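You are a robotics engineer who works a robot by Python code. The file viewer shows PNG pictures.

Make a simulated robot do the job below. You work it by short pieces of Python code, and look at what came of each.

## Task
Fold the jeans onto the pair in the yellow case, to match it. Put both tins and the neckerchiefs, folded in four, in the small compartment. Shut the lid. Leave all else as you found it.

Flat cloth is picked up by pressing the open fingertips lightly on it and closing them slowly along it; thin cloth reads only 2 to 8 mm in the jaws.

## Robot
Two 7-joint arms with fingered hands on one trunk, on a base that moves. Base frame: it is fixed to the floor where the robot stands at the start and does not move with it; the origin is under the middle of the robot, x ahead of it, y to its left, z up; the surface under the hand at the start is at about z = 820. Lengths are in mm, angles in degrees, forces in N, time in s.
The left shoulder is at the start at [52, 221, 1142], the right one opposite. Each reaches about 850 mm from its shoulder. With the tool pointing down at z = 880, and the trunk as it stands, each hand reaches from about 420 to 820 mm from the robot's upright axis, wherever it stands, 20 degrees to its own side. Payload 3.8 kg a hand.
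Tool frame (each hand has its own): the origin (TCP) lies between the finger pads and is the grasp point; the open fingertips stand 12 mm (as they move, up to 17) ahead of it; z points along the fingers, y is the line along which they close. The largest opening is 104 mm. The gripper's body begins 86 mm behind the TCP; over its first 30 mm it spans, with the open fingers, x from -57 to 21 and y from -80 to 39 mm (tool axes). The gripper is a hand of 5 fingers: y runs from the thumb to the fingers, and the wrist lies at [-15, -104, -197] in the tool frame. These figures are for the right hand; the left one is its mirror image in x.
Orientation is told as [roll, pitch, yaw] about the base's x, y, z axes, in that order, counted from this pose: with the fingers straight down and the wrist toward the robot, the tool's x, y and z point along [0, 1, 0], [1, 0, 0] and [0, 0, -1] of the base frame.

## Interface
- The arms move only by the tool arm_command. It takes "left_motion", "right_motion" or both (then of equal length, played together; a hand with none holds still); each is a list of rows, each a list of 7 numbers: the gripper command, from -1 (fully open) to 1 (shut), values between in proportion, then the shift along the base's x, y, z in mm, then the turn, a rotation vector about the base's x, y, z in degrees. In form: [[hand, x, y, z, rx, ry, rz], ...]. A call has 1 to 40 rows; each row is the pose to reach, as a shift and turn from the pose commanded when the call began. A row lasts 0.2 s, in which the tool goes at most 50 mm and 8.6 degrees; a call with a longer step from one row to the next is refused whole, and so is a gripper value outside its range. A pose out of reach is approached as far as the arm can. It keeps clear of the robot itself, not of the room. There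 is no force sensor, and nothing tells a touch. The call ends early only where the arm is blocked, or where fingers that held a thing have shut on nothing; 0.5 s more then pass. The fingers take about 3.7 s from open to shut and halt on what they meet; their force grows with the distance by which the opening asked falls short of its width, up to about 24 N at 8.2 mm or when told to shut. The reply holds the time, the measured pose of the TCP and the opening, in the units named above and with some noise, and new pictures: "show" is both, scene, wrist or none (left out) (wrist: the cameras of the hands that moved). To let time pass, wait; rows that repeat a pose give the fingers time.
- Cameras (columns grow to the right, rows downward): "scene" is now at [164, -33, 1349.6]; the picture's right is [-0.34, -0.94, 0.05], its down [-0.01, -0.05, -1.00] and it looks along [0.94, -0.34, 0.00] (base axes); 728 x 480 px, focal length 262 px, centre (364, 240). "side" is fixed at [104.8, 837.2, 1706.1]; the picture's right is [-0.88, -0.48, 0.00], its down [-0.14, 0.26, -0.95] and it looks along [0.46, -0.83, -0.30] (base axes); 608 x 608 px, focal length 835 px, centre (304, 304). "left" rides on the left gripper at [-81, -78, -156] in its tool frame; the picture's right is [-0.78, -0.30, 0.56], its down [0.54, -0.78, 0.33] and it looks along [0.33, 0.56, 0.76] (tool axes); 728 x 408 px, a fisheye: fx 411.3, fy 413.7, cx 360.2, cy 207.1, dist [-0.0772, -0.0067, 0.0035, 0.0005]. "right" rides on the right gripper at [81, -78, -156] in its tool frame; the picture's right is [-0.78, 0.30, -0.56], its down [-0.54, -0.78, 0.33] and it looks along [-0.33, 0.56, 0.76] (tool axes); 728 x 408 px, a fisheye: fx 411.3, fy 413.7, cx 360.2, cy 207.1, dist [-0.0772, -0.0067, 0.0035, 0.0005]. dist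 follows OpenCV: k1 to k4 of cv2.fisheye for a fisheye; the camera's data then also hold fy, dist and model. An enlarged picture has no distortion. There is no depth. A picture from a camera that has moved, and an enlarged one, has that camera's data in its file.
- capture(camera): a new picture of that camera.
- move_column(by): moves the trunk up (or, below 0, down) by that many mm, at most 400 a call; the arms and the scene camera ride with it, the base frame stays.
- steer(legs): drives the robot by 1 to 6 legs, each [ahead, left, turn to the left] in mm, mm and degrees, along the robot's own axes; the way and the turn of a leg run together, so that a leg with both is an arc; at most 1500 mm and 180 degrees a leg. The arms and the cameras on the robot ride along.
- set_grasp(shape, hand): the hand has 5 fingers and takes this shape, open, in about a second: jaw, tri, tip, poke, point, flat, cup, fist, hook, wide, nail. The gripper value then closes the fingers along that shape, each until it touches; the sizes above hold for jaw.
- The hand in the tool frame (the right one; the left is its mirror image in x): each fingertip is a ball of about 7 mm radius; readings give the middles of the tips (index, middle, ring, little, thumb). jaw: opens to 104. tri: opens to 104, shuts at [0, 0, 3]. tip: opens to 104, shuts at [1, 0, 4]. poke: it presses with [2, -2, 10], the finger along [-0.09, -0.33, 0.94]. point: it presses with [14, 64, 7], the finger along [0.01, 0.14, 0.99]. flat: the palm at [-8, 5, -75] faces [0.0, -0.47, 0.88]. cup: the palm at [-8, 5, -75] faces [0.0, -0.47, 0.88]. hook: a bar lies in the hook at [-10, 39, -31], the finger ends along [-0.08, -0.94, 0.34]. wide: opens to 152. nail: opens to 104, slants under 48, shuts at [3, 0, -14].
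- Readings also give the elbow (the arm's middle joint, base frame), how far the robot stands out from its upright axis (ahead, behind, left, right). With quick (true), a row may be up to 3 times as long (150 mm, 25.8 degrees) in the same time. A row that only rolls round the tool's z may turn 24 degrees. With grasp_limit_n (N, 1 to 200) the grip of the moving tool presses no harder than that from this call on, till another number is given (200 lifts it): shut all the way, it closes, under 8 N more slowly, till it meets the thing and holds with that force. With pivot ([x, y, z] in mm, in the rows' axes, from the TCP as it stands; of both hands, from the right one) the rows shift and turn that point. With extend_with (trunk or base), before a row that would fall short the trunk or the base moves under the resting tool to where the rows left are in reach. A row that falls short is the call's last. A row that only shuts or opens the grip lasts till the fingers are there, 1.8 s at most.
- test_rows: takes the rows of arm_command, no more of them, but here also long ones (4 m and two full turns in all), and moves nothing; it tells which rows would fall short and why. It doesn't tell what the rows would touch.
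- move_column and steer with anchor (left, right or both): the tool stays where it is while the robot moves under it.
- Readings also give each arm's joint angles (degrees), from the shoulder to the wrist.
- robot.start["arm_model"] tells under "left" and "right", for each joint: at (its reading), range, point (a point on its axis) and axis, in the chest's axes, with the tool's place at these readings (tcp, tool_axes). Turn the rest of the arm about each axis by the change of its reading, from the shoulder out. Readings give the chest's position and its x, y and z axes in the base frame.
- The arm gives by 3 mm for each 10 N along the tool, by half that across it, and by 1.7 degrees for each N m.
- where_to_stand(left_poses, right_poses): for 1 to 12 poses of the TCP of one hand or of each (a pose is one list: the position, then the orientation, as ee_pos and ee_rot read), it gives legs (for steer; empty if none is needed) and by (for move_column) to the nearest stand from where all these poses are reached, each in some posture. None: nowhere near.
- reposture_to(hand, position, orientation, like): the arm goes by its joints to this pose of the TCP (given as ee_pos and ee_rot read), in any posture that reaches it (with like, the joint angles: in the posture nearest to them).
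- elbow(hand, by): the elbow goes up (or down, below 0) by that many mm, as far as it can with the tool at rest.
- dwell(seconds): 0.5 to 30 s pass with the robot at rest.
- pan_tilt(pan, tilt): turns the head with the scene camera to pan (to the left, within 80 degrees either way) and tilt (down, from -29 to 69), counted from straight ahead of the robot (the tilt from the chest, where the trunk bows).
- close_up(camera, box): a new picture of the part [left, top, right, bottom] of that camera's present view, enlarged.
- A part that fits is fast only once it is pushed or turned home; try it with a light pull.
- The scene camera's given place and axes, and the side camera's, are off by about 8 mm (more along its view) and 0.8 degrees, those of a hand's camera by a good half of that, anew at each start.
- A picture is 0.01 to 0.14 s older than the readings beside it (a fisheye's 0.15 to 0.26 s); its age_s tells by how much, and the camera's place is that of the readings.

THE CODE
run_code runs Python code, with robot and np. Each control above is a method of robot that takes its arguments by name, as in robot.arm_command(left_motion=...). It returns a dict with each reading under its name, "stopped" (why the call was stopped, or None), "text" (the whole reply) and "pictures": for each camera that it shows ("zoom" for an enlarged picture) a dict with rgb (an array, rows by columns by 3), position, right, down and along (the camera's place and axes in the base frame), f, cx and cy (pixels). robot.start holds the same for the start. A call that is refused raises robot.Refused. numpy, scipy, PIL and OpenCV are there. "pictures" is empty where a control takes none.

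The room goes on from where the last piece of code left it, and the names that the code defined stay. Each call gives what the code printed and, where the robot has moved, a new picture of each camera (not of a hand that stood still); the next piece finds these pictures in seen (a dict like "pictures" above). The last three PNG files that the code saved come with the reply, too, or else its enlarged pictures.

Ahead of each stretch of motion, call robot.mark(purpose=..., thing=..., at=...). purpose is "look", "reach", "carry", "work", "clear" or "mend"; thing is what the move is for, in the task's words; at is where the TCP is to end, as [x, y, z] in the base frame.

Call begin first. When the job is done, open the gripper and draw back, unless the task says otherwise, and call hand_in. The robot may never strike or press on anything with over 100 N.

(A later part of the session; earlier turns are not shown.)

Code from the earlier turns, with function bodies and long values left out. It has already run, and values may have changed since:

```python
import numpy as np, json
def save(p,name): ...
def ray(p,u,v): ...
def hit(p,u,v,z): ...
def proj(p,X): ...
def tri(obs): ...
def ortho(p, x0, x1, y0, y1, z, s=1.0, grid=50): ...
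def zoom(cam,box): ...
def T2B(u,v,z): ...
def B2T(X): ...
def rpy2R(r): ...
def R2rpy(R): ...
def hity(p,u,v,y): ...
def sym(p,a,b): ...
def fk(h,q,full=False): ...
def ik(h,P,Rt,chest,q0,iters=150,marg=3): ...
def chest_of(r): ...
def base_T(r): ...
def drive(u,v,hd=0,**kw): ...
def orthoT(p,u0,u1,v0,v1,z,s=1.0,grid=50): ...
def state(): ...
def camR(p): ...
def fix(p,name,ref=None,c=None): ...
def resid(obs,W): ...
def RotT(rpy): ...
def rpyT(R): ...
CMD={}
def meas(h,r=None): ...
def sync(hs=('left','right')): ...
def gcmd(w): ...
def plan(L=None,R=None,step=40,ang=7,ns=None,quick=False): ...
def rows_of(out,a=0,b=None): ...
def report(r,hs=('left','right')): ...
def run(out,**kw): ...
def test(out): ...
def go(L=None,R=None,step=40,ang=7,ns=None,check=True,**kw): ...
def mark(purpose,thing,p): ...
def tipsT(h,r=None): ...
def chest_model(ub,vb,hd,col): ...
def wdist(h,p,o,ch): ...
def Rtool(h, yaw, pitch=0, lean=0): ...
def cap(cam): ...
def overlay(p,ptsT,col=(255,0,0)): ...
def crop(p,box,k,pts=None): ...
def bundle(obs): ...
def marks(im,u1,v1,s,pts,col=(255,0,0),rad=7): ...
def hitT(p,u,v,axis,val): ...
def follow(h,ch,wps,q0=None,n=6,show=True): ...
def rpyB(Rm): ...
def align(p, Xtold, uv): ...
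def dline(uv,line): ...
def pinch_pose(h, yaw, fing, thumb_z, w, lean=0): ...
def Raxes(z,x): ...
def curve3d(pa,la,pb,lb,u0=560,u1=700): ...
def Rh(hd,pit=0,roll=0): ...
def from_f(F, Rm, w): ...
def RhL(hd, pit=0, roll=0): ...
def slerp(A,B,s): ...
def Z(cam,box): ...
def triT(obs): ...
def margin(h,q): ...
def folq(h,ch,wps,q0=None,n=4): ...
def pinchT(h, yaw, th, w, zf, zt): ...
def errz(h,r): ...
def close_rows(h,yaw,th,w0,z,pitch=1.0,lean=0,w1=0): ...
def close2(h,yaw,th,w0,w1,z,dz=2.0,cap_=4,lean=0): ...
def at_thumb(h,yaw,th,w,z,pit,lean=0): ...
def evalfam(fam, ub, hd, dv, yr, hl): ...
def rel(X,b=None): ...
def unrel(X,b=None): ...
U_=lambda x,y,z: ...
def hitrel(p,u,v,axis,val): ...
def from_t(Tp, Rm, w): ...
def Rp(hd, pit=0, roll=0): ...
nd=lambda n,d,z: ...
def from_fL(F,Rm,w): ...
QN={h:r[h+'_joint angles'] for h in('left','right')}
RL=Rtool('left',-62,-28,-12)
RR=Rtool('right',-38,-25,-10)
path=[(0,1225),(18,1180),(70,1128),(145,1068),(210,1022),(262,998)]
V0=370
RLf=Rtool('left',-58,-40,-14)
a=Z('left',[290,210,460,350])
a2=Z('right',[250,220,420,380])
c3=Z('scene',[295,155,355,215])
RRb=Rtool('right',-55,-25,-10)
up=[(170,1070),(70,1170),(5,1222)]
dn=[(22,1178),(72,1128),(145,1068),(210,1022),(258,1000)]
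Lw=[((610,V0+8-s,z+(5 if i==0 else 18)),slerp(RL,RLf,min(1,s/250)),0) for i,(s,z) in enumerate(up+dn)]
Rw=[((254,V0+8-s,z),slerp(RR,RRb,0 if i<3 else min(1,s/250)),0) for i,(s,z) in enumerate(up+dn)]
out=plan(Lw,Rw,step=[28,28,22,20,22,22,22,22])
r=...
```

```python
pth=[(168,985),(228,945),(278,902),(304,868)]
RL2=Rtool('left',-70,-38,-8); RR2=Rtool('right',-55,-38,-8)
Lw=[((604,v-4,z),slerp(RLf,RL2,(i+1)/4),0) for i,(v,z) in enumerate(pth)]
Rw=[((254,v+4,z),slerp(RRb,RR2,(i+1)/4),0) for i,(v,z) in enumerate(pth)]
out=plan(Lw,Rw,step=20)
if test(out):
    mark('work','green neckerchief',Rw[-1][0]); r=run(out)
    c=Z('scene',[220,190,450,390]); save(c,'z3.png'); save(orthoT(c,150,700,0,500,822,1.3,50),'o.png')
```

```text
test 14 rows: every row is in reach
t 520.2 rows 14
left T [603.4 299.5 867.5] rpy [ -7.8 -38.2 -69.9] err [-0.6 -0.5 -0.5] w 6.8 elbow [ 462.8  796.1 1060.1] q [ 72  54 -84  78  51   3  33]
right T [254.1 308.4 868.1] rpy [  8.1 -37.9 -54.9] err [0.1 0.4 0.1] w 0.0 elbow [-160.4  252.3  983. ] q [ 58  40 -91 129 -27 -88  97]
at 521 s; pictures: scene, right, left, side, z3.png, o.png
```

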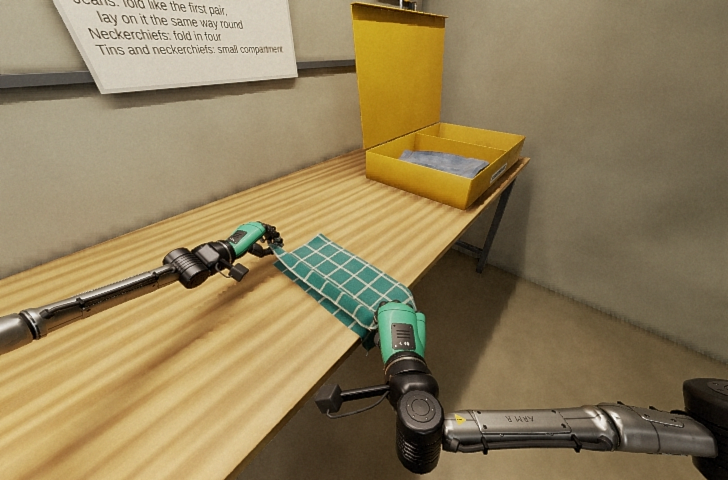

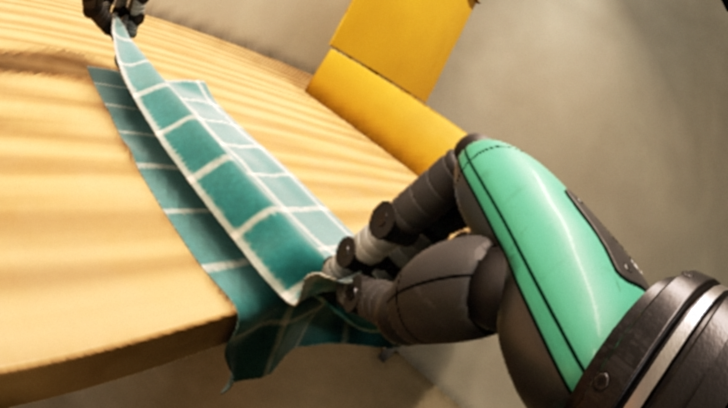

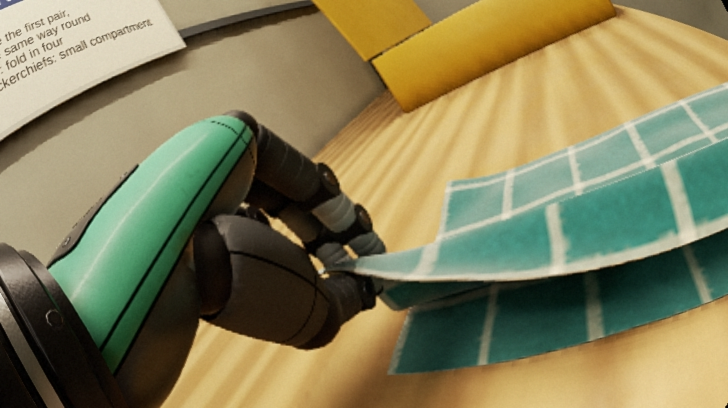

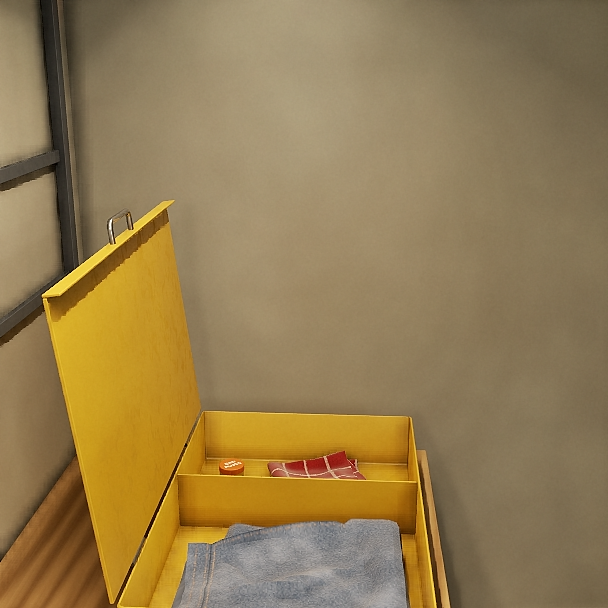

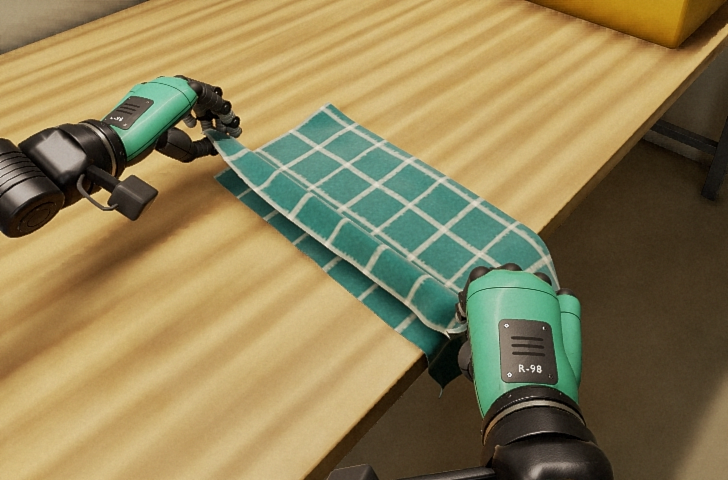

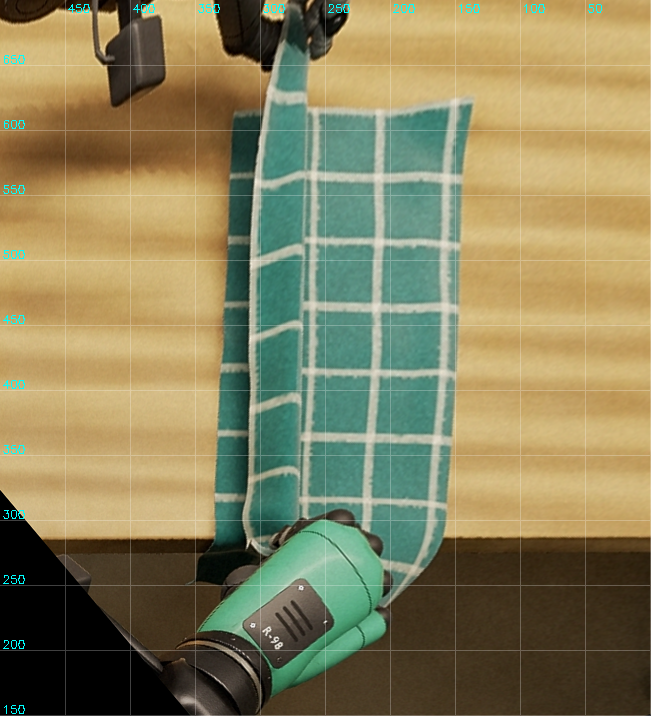

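```python
pth=[(235,925),(150,988),(180,962),(224,918),(264,878),(289,853)]
Lw=[((604,v-4,z),slerp(RLf,RL2,np.clip((v-150)/130,0,1)),0) for i,(v,z) in enumerate(pth)]
Rw=[((254,v+4,z+2),slerp(RRb,RR2,np.clip((v-150)/130,0,1)),0) for i,(v,z) in enumerate(pth)]
out=plan(Lw,Rw,step=[28,24,18,20,20,14])
if test(out):
    mark('mend','green neckerchief',Rw[-1][0]); r=run(out)
    c=Z('scene',[220,190,450,390]); save(c,'z3.png'); save(orthoT(c,150,700,0,500,824,1.3,50),'o.png')
```

```text
test 22 rows: every row is in reach
t 525.4 rows 22
left T [603.3 284.7 852. ] rpy [ -8.  -38.2 -69.8] err [-0.7 -0.3 -1. ] w 6.8 elbow [ 460.6  777.2 1052. ] q [ 72  50 -84  74  50   5  34]
right T [254.3 293.8 855.1] rpy [  8.  -37.8 -54.7] err [0.3 0.8 0.1] w 0.0 elbow [-168.5  251.8  984.1] q [ 57  42 -91 127 -27 -85  99]
at 525 s; pictures: scene, right, left, side, z3.png, o.png
```

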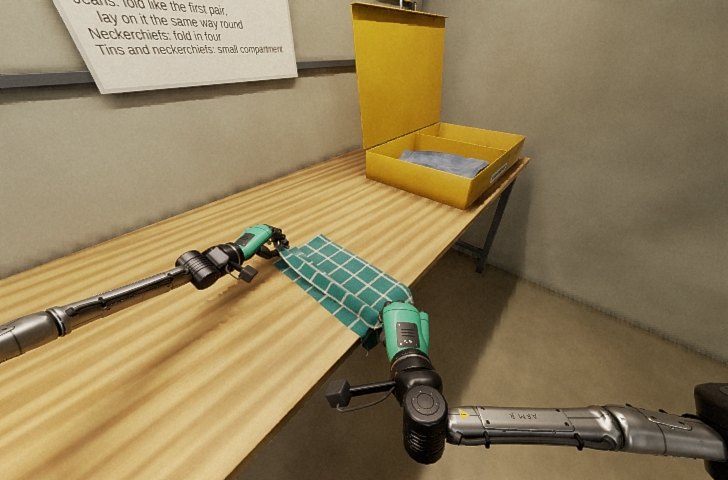

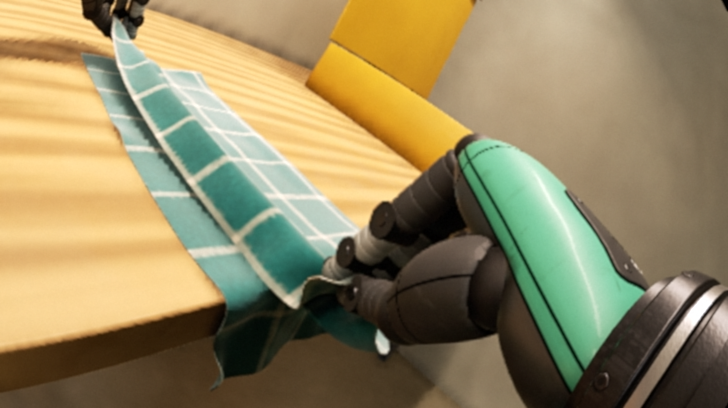

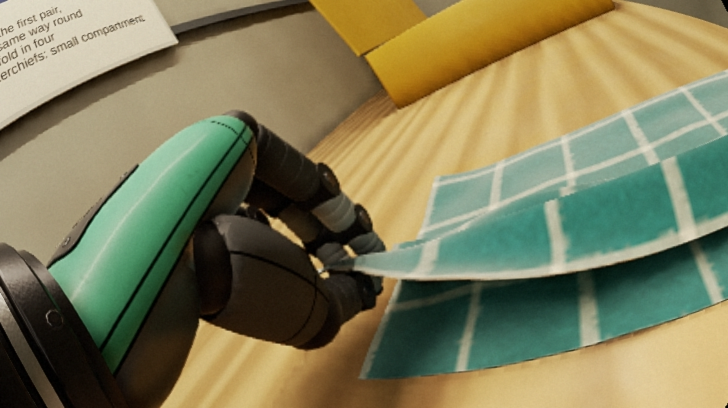

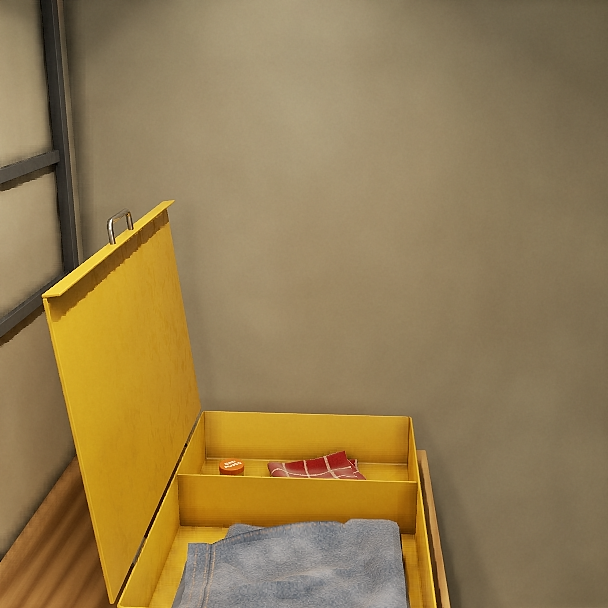

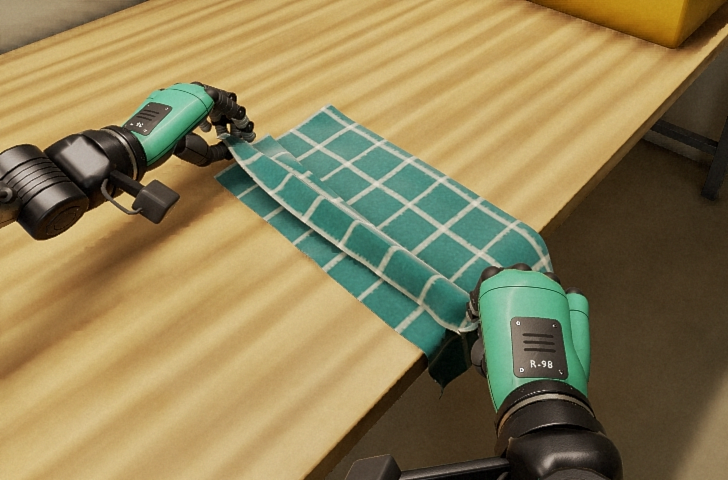

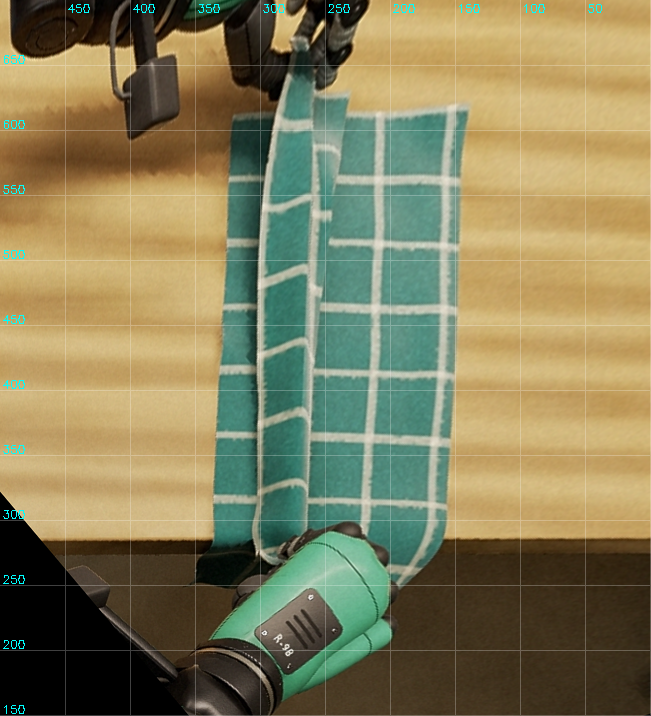

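```python
pth=[(225,935),(150,1005),(116,1000),(108,958),(160,940),(215,908),(262,874),(287,853)]
Lw=[((603,v-3,z),slerp(RLf,RL2,np.clip((v-150)/130,0,1)),0) for i,(v,z) in enumerate(pth)]
Rw=[((254,v+5,z+2),slerp(RRb,RR2,np.clip((v-150)/130,0,1)),0) for i,(v,z) in enumerate(pth)]
out=plan(Lw[:4],Rw[:4],step=[28,24,18,18])
if test(out):
    mark('mend','green neckerchief',Rw[-1][0]); r=run(out)
    c=Z('scene',[220,130,470,390]); save(c,'z3.png')
```

```text
test 14 rows: every row is in reach
t 528.8 rows 14
left T [602.2 104.3 957.2] rpy [-14.1 -40.1 -57.7] err [-0.8 -0.7 -0.8] w 6.8 elbow [ 395.   595.9 1080.1] q [ 85  13 -78  31  97  -6 -11]
right T [254.6 112.7 959.9] rpy [ 10.  -25.1 -54.9] err [ 0.6 -0.3 -0.1] w 0.0 elbow [-215.8  221.  1072.1] q [ 73  56 -70 115  22 -59  76]
at 529 s; pictures: scene, right, left, side, z3.png
```

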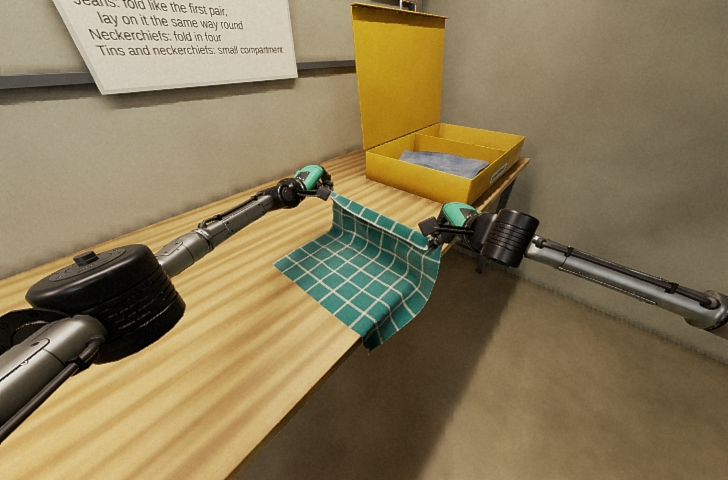

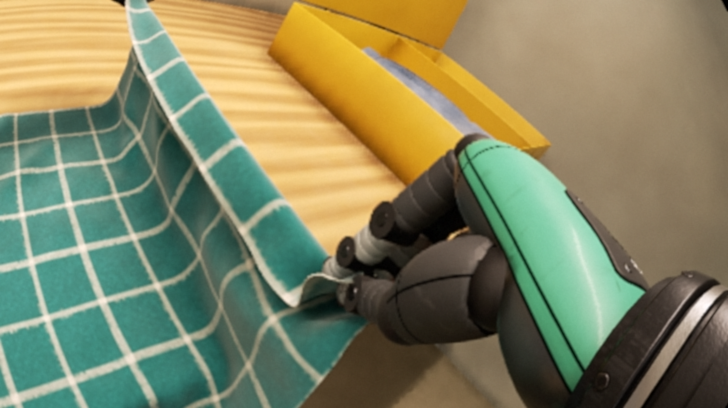

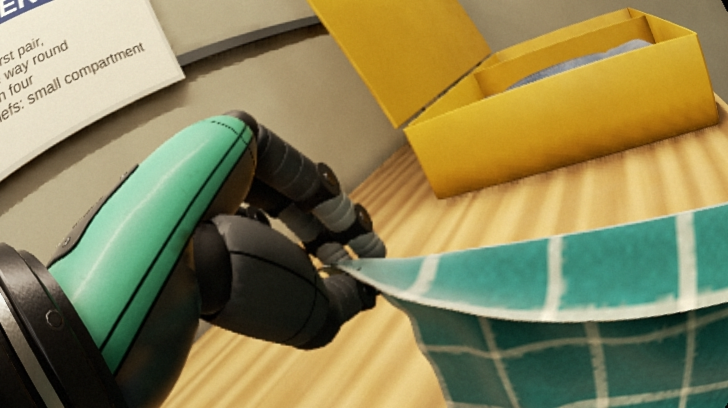

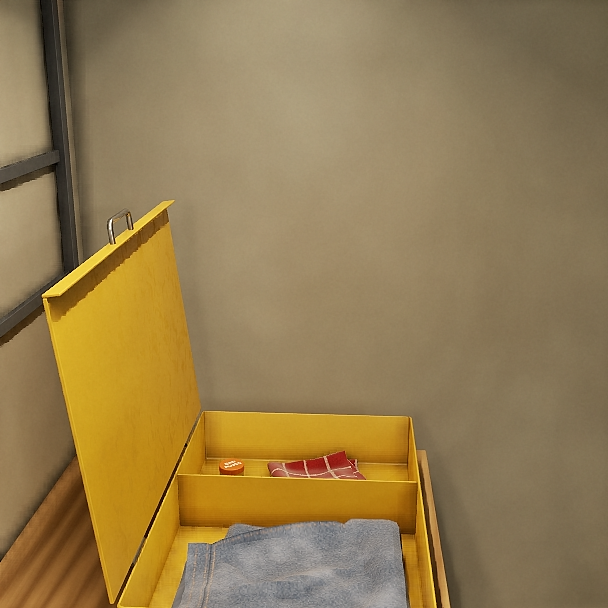

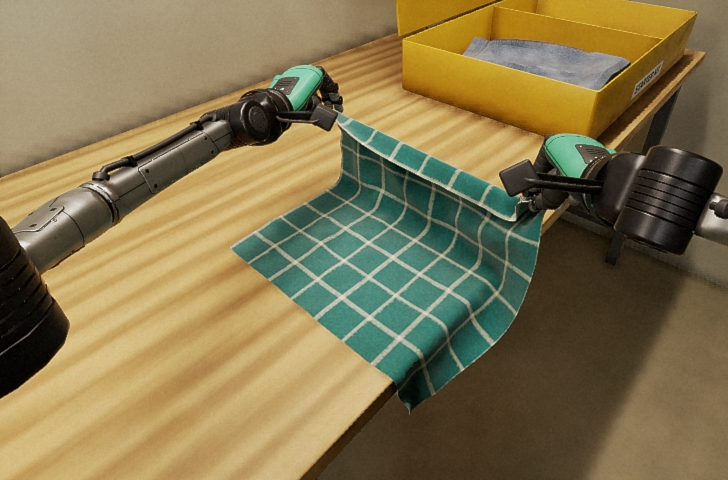

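```python
import inspect
print(Lw); print(Rw)
print(CMD)
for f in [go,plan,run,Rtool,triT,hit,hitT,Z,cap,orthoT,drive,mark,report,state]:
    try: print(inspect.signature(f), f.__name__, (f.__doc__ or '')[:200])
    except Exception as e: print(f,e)
p=cap('scene'); save(p,'s.png'); q=cap('side'); save(q,'sd.png')
```

```text
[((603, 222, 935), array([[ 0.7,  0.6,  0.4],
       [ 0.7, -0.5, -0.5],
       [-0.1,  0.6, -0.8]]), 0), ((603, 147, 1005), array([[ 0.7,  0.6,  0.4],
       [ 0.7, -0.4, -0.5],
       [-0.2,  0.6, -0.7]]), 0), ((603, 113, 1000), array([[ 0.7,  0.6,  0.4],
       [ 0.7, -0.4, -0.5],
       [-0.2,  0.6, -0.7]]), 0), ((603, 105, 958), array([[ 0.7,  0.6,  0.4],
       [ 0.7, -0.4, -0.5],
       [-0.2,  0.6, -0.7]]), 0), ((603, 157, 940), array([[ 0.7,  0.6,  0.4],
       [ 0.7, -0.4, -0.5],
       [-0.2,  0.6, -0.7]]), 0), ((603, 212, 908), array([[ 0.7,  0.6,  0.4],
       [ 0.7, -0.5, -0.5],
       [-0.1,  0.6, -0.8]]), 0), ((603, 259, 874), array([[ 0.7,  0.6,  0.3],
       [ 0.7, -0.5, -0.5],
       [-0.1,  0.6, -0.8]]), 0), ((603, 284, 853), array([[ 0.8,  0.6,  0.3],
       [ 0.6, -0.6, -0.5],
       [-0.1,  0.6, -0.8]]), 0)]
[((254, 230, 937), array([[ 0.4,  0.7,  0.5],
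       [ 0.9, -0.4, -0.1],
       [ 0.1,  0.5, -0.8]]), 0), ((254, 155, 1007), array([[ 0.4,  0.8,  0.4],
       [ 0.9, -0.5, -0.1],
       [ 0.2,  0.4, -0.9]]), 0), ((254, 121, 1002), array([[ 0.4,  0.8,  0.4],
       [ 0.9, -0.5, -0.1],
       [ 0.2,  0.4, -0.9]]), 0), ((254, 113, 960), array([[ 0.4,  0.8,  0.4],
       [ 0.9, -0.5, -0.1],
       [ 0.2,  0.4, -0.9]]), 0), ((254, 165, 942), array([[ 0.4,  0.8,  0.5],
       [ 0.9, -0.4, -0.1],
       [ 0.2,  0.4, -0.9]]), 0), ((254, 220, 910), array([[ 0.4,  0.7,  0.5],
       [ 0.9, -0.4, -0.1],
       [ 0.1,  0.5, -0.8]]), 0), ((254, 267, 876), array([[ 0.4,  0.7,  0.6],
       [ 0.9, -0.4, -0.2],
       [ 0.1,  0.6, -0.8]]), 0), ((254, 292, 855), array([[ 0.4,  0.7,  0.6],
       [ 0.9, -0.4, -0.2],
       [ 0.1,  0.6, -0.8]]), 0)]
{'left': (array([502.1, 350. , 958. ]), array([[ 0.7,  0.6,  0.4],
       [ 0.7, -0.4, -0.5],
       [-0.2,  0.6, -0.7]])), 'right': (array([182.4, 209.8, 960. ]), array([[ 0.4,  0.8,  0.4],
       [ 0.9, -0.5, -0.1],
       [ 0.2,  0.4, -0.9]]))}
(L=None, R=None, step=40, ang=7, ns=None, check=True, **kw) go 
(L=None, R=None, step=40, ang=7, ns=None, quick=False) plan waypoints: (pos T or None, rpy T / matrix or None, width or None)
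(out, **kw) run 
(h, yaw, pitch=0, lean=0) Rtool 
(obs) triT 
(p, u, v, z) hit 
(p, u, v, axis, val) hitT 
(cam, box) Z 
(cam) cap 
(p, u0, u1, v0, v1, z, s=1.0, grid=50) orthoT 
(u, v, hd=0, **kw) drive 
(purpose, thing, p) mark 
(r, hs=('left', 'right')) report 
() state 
at 529 s; pictures: s.png, sd.png
```

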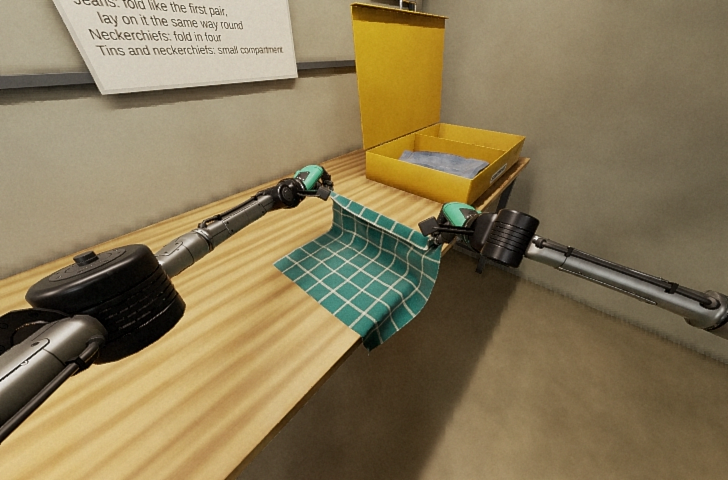

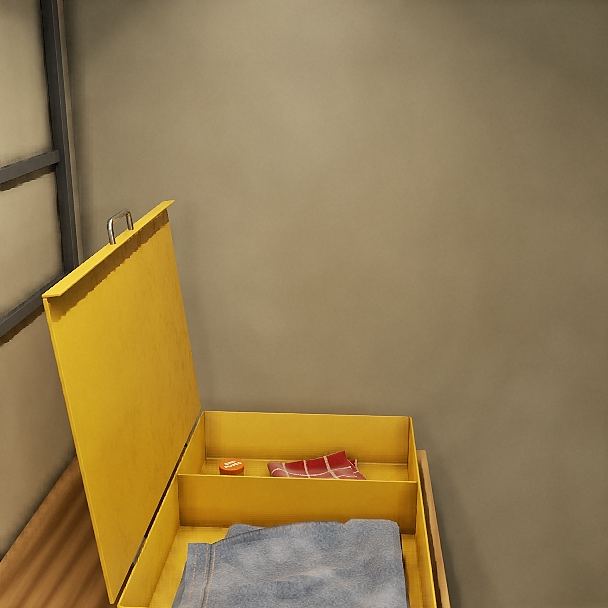

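```python
mark('work','green neckerchief',(603,284,853))
r=go(Lw[4:],Rw[4:])
report(r)
p=cap('scene'); 
z=Z('scene',[230,150,480,370]); save(z,'z.png')
o=orthoT(p,150,700,50,420,822,1.5,50)
print(type(o))
```

```text
test 7 rows: every row is in reach
t 531.8 rows 7
left T [602.2 283.4 852.8] rpy [ -7.8 -38.1 -69.8] err [-0.8 -0.6 -0.2] w 6.8 elbow [ 461.1  775.8 1054.8] q [ 73  50 -86  74  58   5  26]
right T [254.2 292.2 854.6] rpy [  8.  -37.9 -54.8] err [ 0.2  0.2 -0.4] w 0.0 elbow [-172.2  255.7  977.9] q [ 55  42 -89 127 -28 -84  98]
left T [602.2 283.4 852.8] rpy [ -7.8 -38.1 -69.8] err [-0.8 -0.6 -0.2] w 6.8 elbow [ 461.1  775.8 1054.8] q [ 73  50 -86  74  58   5  26]
right T [254.2 292.2 854.6] rpy [  8.  -37.9 -54.8] err [ 0.2  0.2 -0.4] w 0.0 elbow [-172.2  255.7  977.9] q [ 55  42 -89 127 -28 -84  98]
<class 'numpy.ndarray'>
at 532 s; pictures: scene, right, left, side, z.png
```

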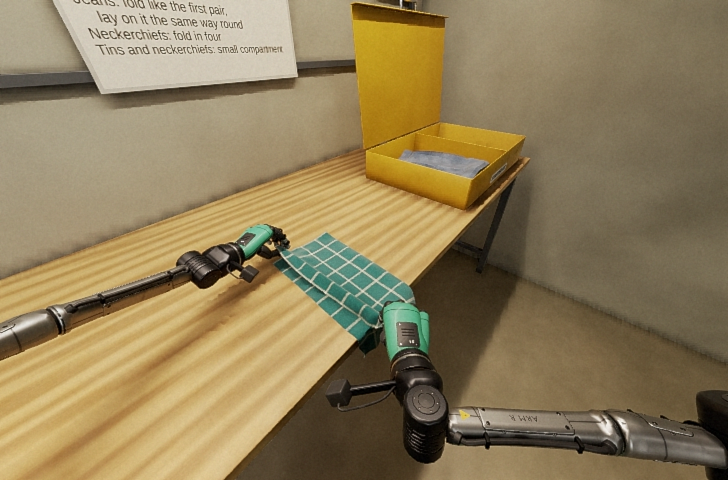

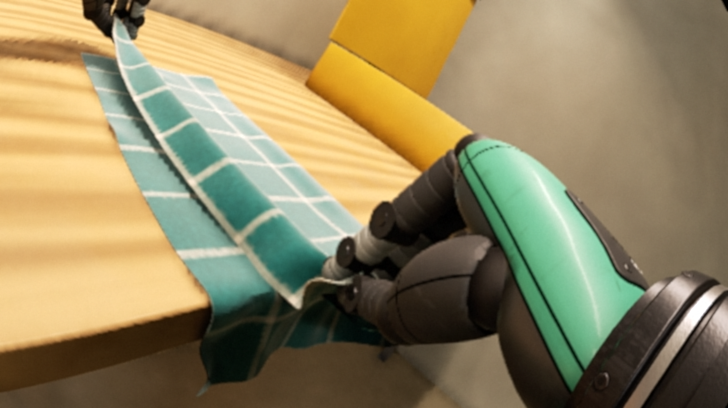

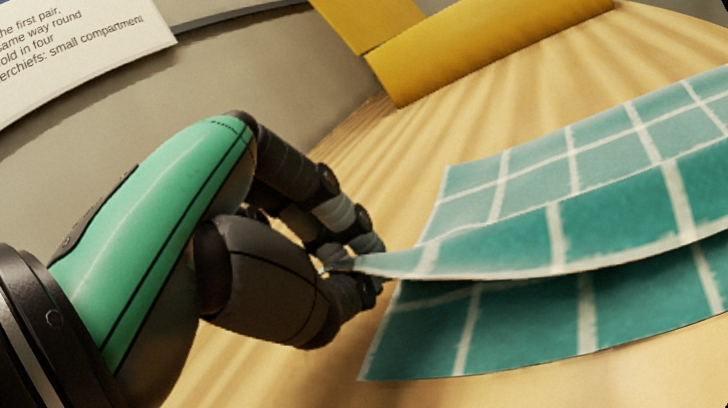

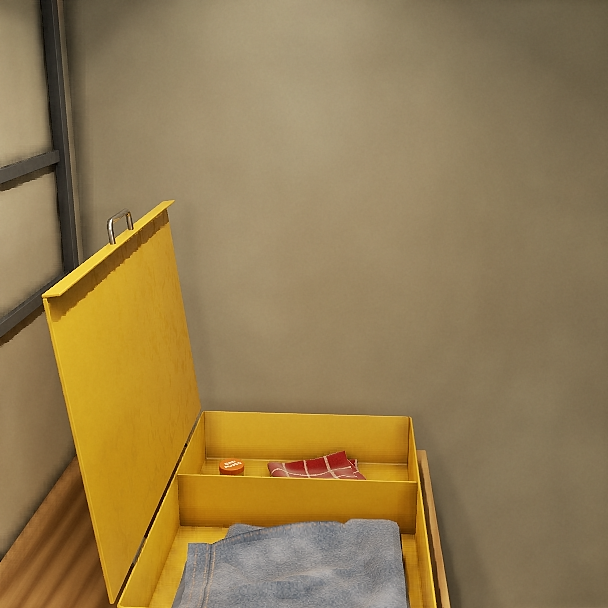

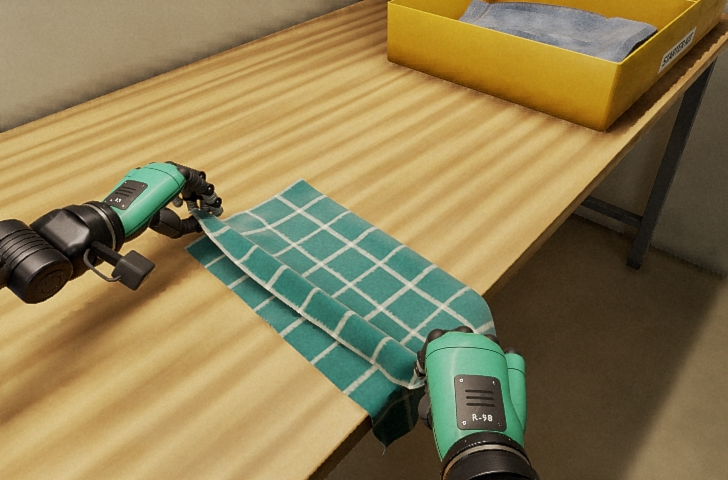

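```python
from PIL import Image
z=Z('scene',[260,220,440,360]); save(z,'z.png')
o=orthoT(z,200,680,60,380,823,2,50); Image.fromarray(o).save('o.png')
for n,(u,v) in dict(creaseFar=(301,181),freeFar=(187,248),freeNear=(370,415),creaseNear=(486,300)).items():
    pass
z0=Z('scene',[230,150,480,370])
for n,(u,v) in dict(creaseFar=(301,181),freeFar=(187,248),freeNear=(370,415),creaseNear=(486,300)).items():
    print(n,hit(z0,u,v,823),hit(z0,u,v,828))
print(tipsT('left')); print(tipsT('right'))
```

```text
creaseFar [496.4 371.6 823. ] [489.3 373.5 828. ]
freeFar [417.1 545.3 823. ] [410.9 545.3 828. ]
freeNear [111.3 432.  823. ] [108.4 433.2 828. ]
creaseNear [187.1 257.7 823. ] [183.3 260.7 828. ]
[[599.8 272.1 855.8]
 [615.2 279.1 855.1]
 [630.6 287.  853.2]
 [644.4 296.1 861.9]
 [600.8 286.7 850.5]]
[[264.2 296.1 854.4]
 [250.1 280.8 850.6]
 [233.2 274.1 851.3]
 [216.6 268.5 861. ]
 [254.1 292.3 850.9]]
at 532 s; pictures: z.png, o.png
```

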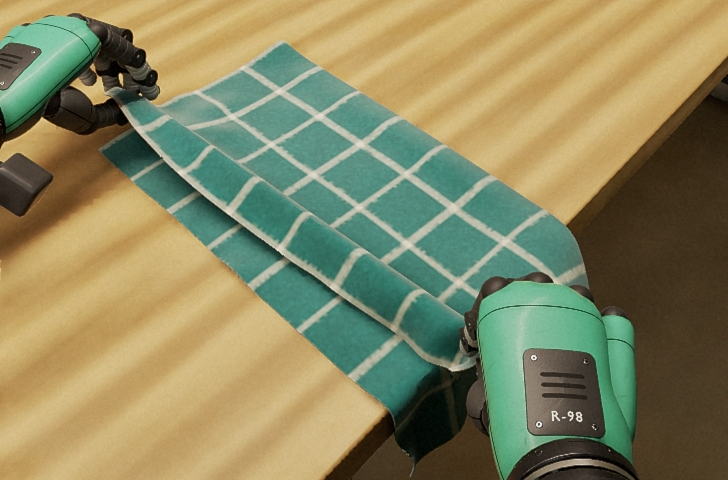

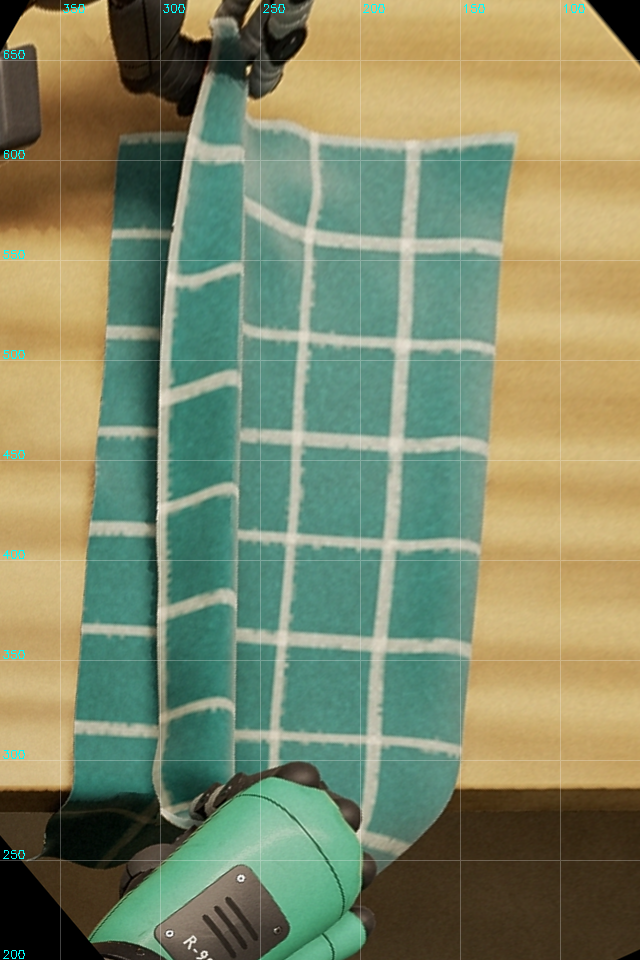

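```python
mark('work','green neckerchief',(603,287,851))
r=go(L=[((603,287,851),RL2,0)],R=[((254,308,843),RR2,0)])
mark('clear','green neckerchief',(645,335,865))
r=go(L=[((603,288,852),RL2,20),((625,312,854),RL2,24),((650,345,872),RL2,30)],
     R=[((254,309,843),RR2,20),((232,332,842),RR2,24),((200,362,850),RR2,30)],step=25)
z=Z('scene',[260,220,440,360]); save(z,'z.png')
o=orthoT(z,200,680,60,380,823,2,50); Image.fromarray(o).save('o.png')
```

```text
test 1 rows: every row is in reach
t 532.9 rows 1
left T [602.3 286.3 851.1] rpy [ -7.9 -38.1 -69.8] err [-0.7 -0.7  0.1] w 6.8 elbow [ 461.  778. 1054.] q [ 73  51 -86  74  58   5  26]
right T [254.1 307.9 843.4] rpy [  8.  -37.9 -54.7] err [ 0.1 -0.1  0.4] w 0.0 elbow [-166.9  262.1  969. ] q [ 53  40 -90 126 -31 -86  98]
test 5 rows: every row is in reach
t 535.3 rows 5
left T [648.9 343.9 872.2] rpy [ -7.9 -38.1 -69.8] err [-1.1 -1.1  0.2] w 29.4 elbow [ 472.   806.1 1101.9] q [  88   58 -107   74   50   15   45]
right T [200.3 361.7 850. ] rpy [  8.  -37.9 -54.7] err [ 0.3 -0.3  0. ] w 28.2 elbow [-187.8  273.9  956.1] q [ 48  42 -96 136 -40 -95  97]
at 536 s; pictures: scene, right, left, side, z.png, o.png
```

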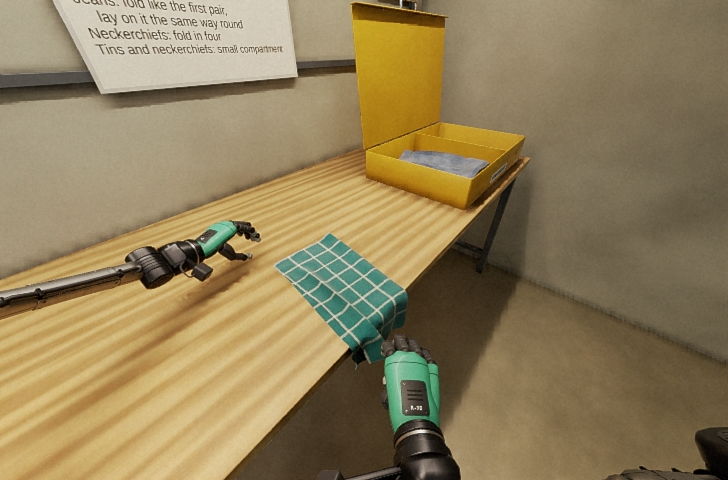

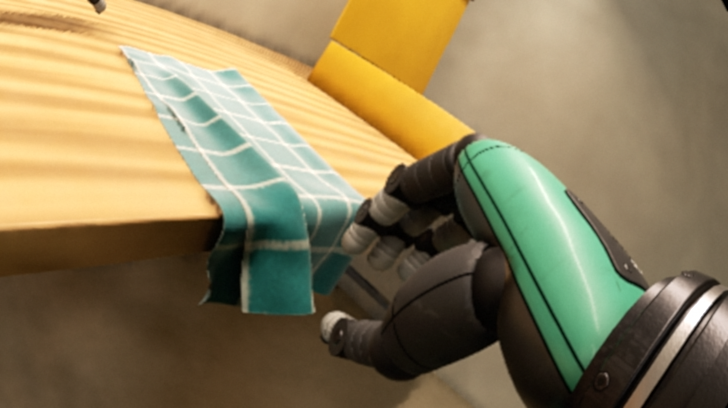

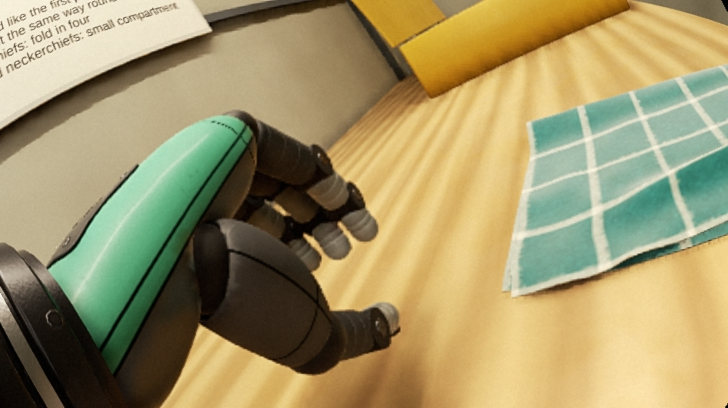

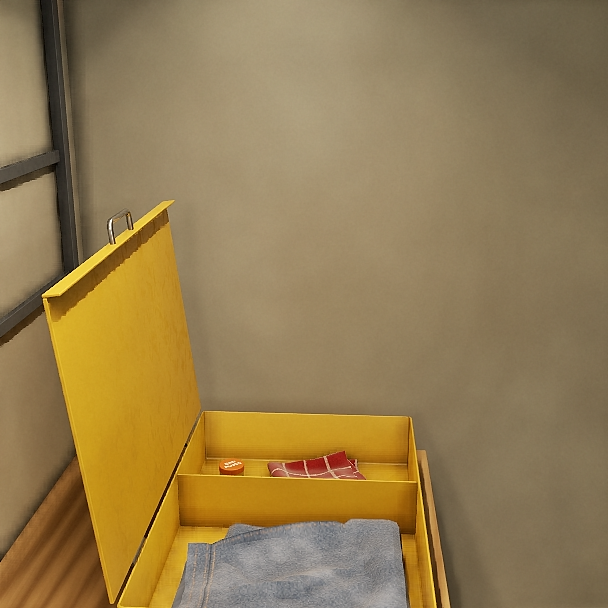

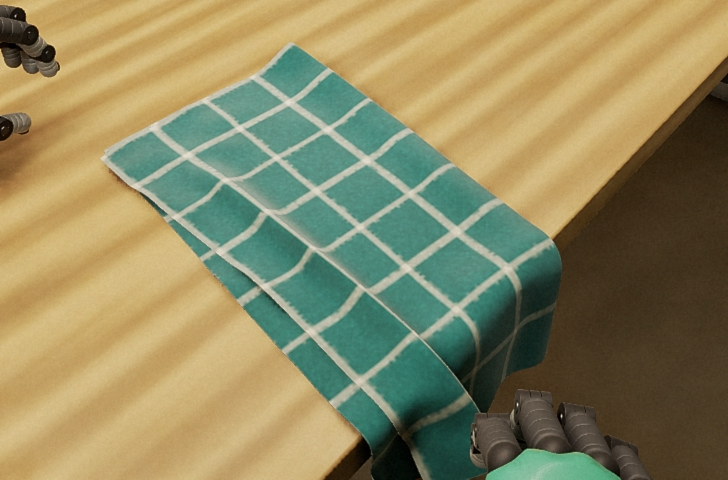

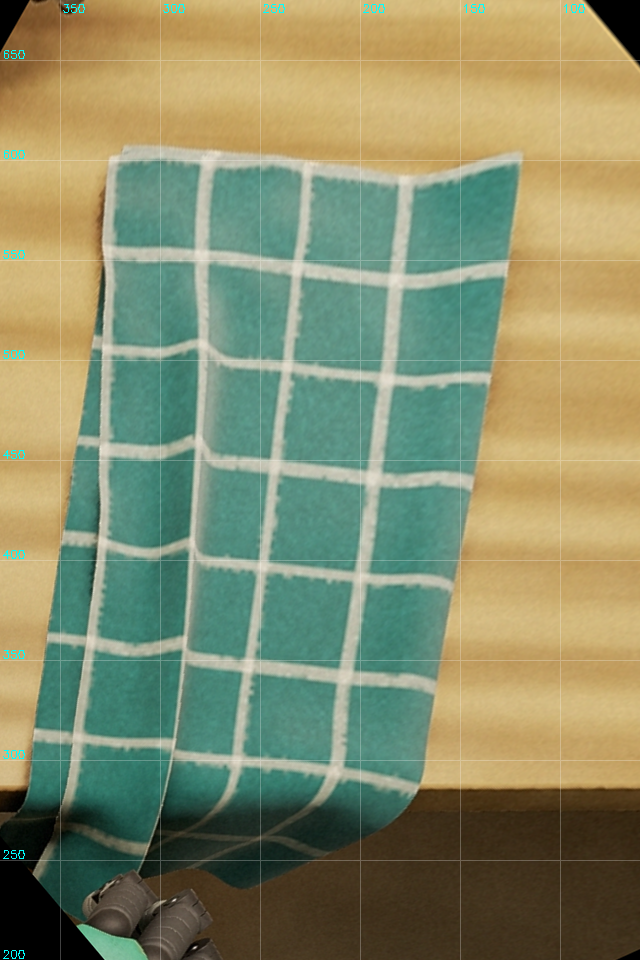

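```python
import dis
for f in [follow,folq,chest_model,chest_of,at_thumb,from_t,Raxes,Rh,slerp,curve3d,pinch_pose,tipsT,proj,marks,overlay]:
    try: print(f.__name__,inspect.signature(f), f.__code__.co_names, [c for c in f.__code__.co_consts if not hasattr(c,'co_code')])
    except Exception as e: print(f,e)
zr=Z('right',[150,130,400,340]); save(zr,'zr.png')
zs=Z('scene',[335,285,435,385]); save(zs,'zs.png')
print(state()['text'][:1500] if isinstance(state(),dict) else None)
```

```text
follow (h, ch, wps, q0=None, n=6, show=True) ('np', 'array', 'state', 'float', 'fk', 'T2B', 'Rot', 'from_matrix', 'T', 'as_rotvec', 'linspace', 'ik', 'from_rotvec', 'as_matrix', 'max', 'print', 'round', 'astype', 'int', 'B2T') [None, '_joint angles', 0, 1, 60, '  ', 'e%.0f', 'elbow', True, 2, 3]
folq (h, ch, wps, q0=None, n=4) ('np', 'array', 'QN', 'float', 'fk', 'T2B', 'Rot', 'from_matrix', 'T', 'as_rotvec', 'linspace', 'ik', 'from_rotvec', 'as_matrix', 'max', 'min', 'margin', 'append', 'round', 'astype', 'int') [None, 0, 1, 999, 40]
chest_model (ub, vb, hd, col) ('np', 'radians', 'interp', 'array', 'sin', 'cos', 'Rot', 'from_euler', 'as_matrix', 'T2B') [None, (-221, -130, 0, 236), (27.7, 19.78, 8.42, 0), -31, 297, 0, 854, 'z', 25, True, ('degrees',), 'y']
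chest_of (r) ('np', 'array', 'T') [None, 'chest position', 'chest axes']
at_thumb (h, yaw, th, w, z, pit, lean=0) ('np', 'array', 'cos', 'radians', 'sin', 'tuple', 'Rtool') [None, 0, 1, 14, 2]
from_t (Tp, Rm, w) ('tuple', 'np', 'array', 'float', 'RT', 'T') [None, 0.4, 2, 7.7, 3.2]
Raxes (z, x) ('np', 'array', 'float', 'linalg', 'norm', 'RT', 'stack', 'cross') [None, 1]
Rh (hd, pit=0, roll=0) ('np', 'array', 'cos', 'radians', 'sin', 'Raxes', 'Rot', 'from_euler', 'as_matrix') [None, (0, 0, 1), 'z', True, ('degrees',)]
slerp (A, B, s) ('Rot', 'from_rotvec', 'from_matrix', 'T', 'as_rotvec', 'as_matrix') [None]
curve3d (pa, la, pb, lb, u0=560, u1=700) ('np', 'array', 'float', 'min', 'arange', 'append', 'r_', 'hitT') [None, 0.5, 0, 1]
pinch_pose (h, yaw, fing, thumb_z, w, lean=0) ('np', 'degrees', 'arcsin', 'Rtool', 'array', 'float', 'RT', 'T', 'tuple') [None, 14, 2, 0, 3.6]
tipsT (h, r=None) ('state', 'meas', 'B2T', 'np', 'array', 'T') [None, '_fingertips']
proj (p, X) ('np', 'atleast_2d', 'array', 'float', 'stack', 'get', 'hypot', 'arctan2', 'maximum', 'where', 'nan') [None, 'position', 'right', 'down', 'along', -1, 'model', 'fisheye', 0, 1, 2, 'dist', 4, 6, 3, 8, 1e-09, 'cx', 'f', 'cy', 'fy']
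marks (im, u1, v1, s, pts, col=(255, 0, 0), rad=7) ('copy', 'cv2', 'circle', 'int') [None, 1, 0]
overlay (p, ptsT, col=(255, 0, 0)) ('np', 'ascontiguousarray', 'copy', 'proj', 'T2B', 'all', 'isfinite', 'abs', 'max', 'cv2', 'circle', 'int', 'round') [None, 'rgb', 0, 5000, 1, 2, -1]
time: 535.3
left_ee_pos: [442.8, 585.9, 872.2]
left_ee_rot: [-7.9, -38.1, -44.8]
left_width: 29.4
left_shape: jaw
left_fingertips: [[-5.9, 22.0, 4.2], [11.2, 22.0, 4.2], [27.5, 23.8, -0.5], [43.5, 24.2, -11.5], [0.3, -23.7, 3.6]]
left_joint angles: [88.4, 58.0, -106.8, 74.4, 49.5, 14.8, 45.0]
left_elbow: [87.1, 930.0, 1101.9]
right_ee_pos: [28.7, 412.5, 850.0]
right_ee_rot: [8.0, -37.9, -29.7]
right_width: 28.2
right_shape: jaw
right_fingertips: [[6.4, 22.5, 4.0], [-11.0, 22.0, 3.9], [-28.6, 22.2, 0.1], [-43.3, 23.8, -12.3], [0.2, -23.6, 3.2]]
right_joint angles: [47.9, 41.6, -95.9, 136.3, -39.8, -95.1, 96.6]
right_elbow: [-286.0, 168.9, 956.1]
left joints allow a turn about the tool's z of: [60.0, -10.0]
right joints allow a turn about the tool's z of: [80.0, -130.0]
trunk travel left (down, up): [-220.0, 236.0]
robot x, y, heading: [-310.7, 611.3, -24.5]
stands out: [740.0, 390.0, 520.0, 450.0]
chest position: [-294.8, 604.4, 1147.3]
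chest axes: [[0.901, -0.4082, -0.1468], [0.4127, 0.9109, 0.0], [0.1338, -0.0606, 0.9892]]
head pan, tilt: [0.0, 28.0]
at 536 s; pictures: zr.png, zs.png
```

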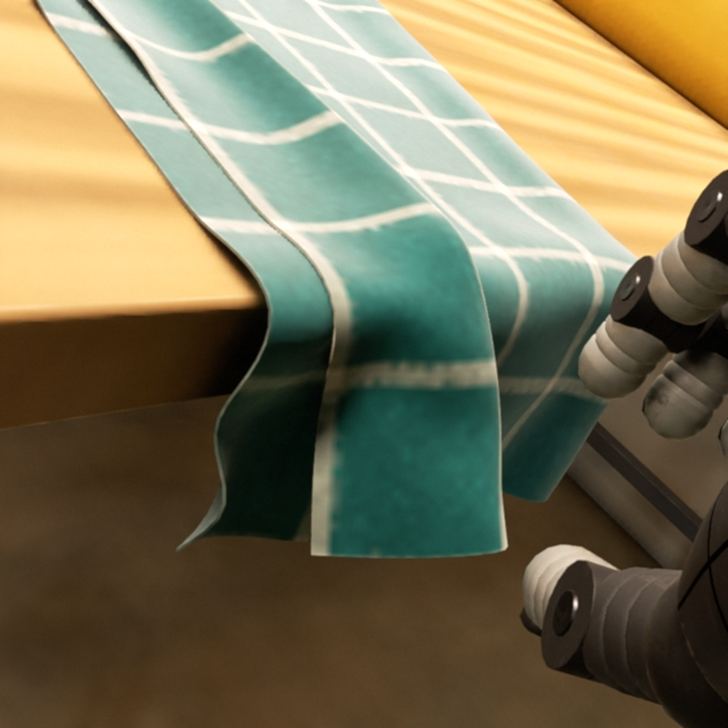

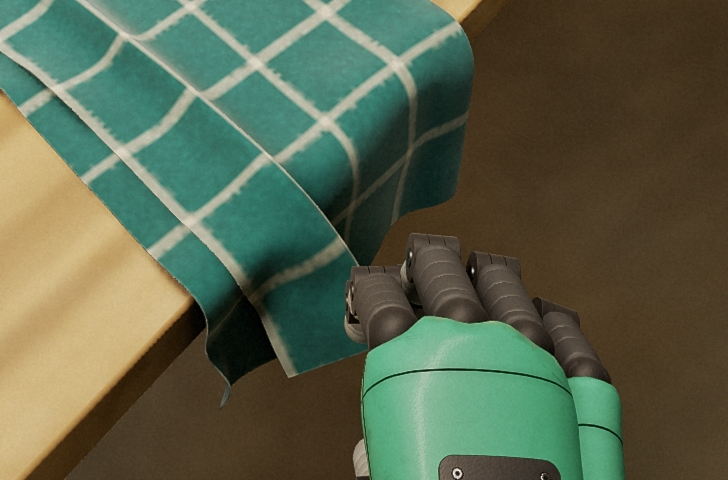

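```python
for n,a,b in [('lowcorner',(177,550),(220,406)),('topcorner',(312,555),(290,377)),('top L1',(333,375),(252,300)),('top L2',(288,228),(188,222)),('low L2',(200,222),(148,250)),('ridge L1',(494,372),(345,248)),('creasecorner',(545,501),(456,197)),('ridgeL2',(435,208),(272,158))]:
    print(n,triT([(zr,*a),(zs,*b)]))
print(robot.start['arm_model']['right'].keys() if isinstance(robot.start['arm_model']['right'],dict) else None)
am=robot.start['arm_model']['right']
print(am)
print(QN)
```

```text
lowcorner (array([267.6, 372.2, 768.9]), array([0.1, 0.1]))
topcorner (array([252.6, 344.9, 771.8]), array([0.5, 0.5]))
top L1 (array([272. , 346.6, 811.7]), array([0.4, 0.4]))
top L2 (array([307.8, 344. , 828.8]), array([1.1, 1.1]))
low L2 (array([313.9, 363. , 825. ]), array([0.5, 0.5]))
ridge L1 (array([255. , 307.7, 820.8]), array([1.6, 1.6]))
creasecorner (array([257.6, 205.4, 743.7]), array([1.1, 1.1]))
ridgeL2 (array([297. , 305.5, 842.7]), array([1.5, 1.5]))
dict_keys(['at', 'range', 'point', 'axis', 'slides', 'tcp', 'tool_axes'])
{'at': [154.82, 56.76, -92.93, 96.38, -78.0, 101.55, -139.49], 'range': [[-66.0, 170.0], [-23.0, 147.0], [-147.0, 147.0], [2.0, 144.0], [-164.0, 164.0], [-115.0, 115.0], [-172.0, 172.0]], 'point': [[39.7, -152.0, 0.2], [39.7, -221.0, 0.2], [60.1, -294.3, 43.7], [119.6, -449.1, 166.8], [167.0, -405.0, 254.6], [250.2, -263.0, 405.1], [289.7, -262.9, 366.8]], 'axis': [[0.0, -1.0, 0.0], [0.9051, 0.0, -0.4253], [0.2331, -0.8364, 0.4961], [-0.8857, 0.0281, 0.4634], [0.3732, 0.6369, 0.6746], [-0.4543, 0.7594, -0.4657], [0.7178, 0.0024, -0.6963]], 'slides': [False, False, False, False, False, False, False], 'tcp': [383.8, -247.5, 226.3], 'tool_axes': [[-0.0027, 1.0, 0.0008], [0.988, 0.0025, 0.1542], [0.1542, 0.0012, -0.988]]}
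{'left': [57.8, 35.5, -63.7, 123.6, -15.7, -60.0, 148.5], 'right': [113.5, 8.6, -5.9, 38.4, 87.1, -93.3, -36.6]}
at 536 s; pictures: none, as the robot has not moved
```

```python
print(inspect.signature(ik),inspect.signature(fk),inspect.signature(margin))
r=state()
ch=chest_of(r); print(ch); print(chest_model(-23.2,685.3,-49.5,0))
out=folq('left',chest_model(-250,290,-8,0),[((400,400,950),Rtool('left',-33,-60,0)),((262,335,795),Rtool('left',-33,-90,0))],[88,58,-107,74,50,15,45])
print(out)
```

```text
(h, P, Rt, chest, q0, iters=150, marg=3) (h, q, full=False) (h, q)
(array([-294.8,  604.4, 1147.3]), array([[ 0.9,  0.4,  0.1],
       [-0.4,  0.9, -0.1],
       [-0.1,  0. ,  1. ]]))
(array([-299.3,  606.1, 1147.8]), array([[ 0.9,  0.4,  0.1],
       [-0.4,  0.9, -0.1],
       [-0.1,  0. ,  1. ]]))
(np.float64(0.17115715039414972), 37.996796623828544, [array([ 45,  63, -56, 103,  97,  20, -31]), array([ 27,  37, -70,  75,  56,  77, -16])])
at 536 s; pictures: none, as the robot has not moved
```

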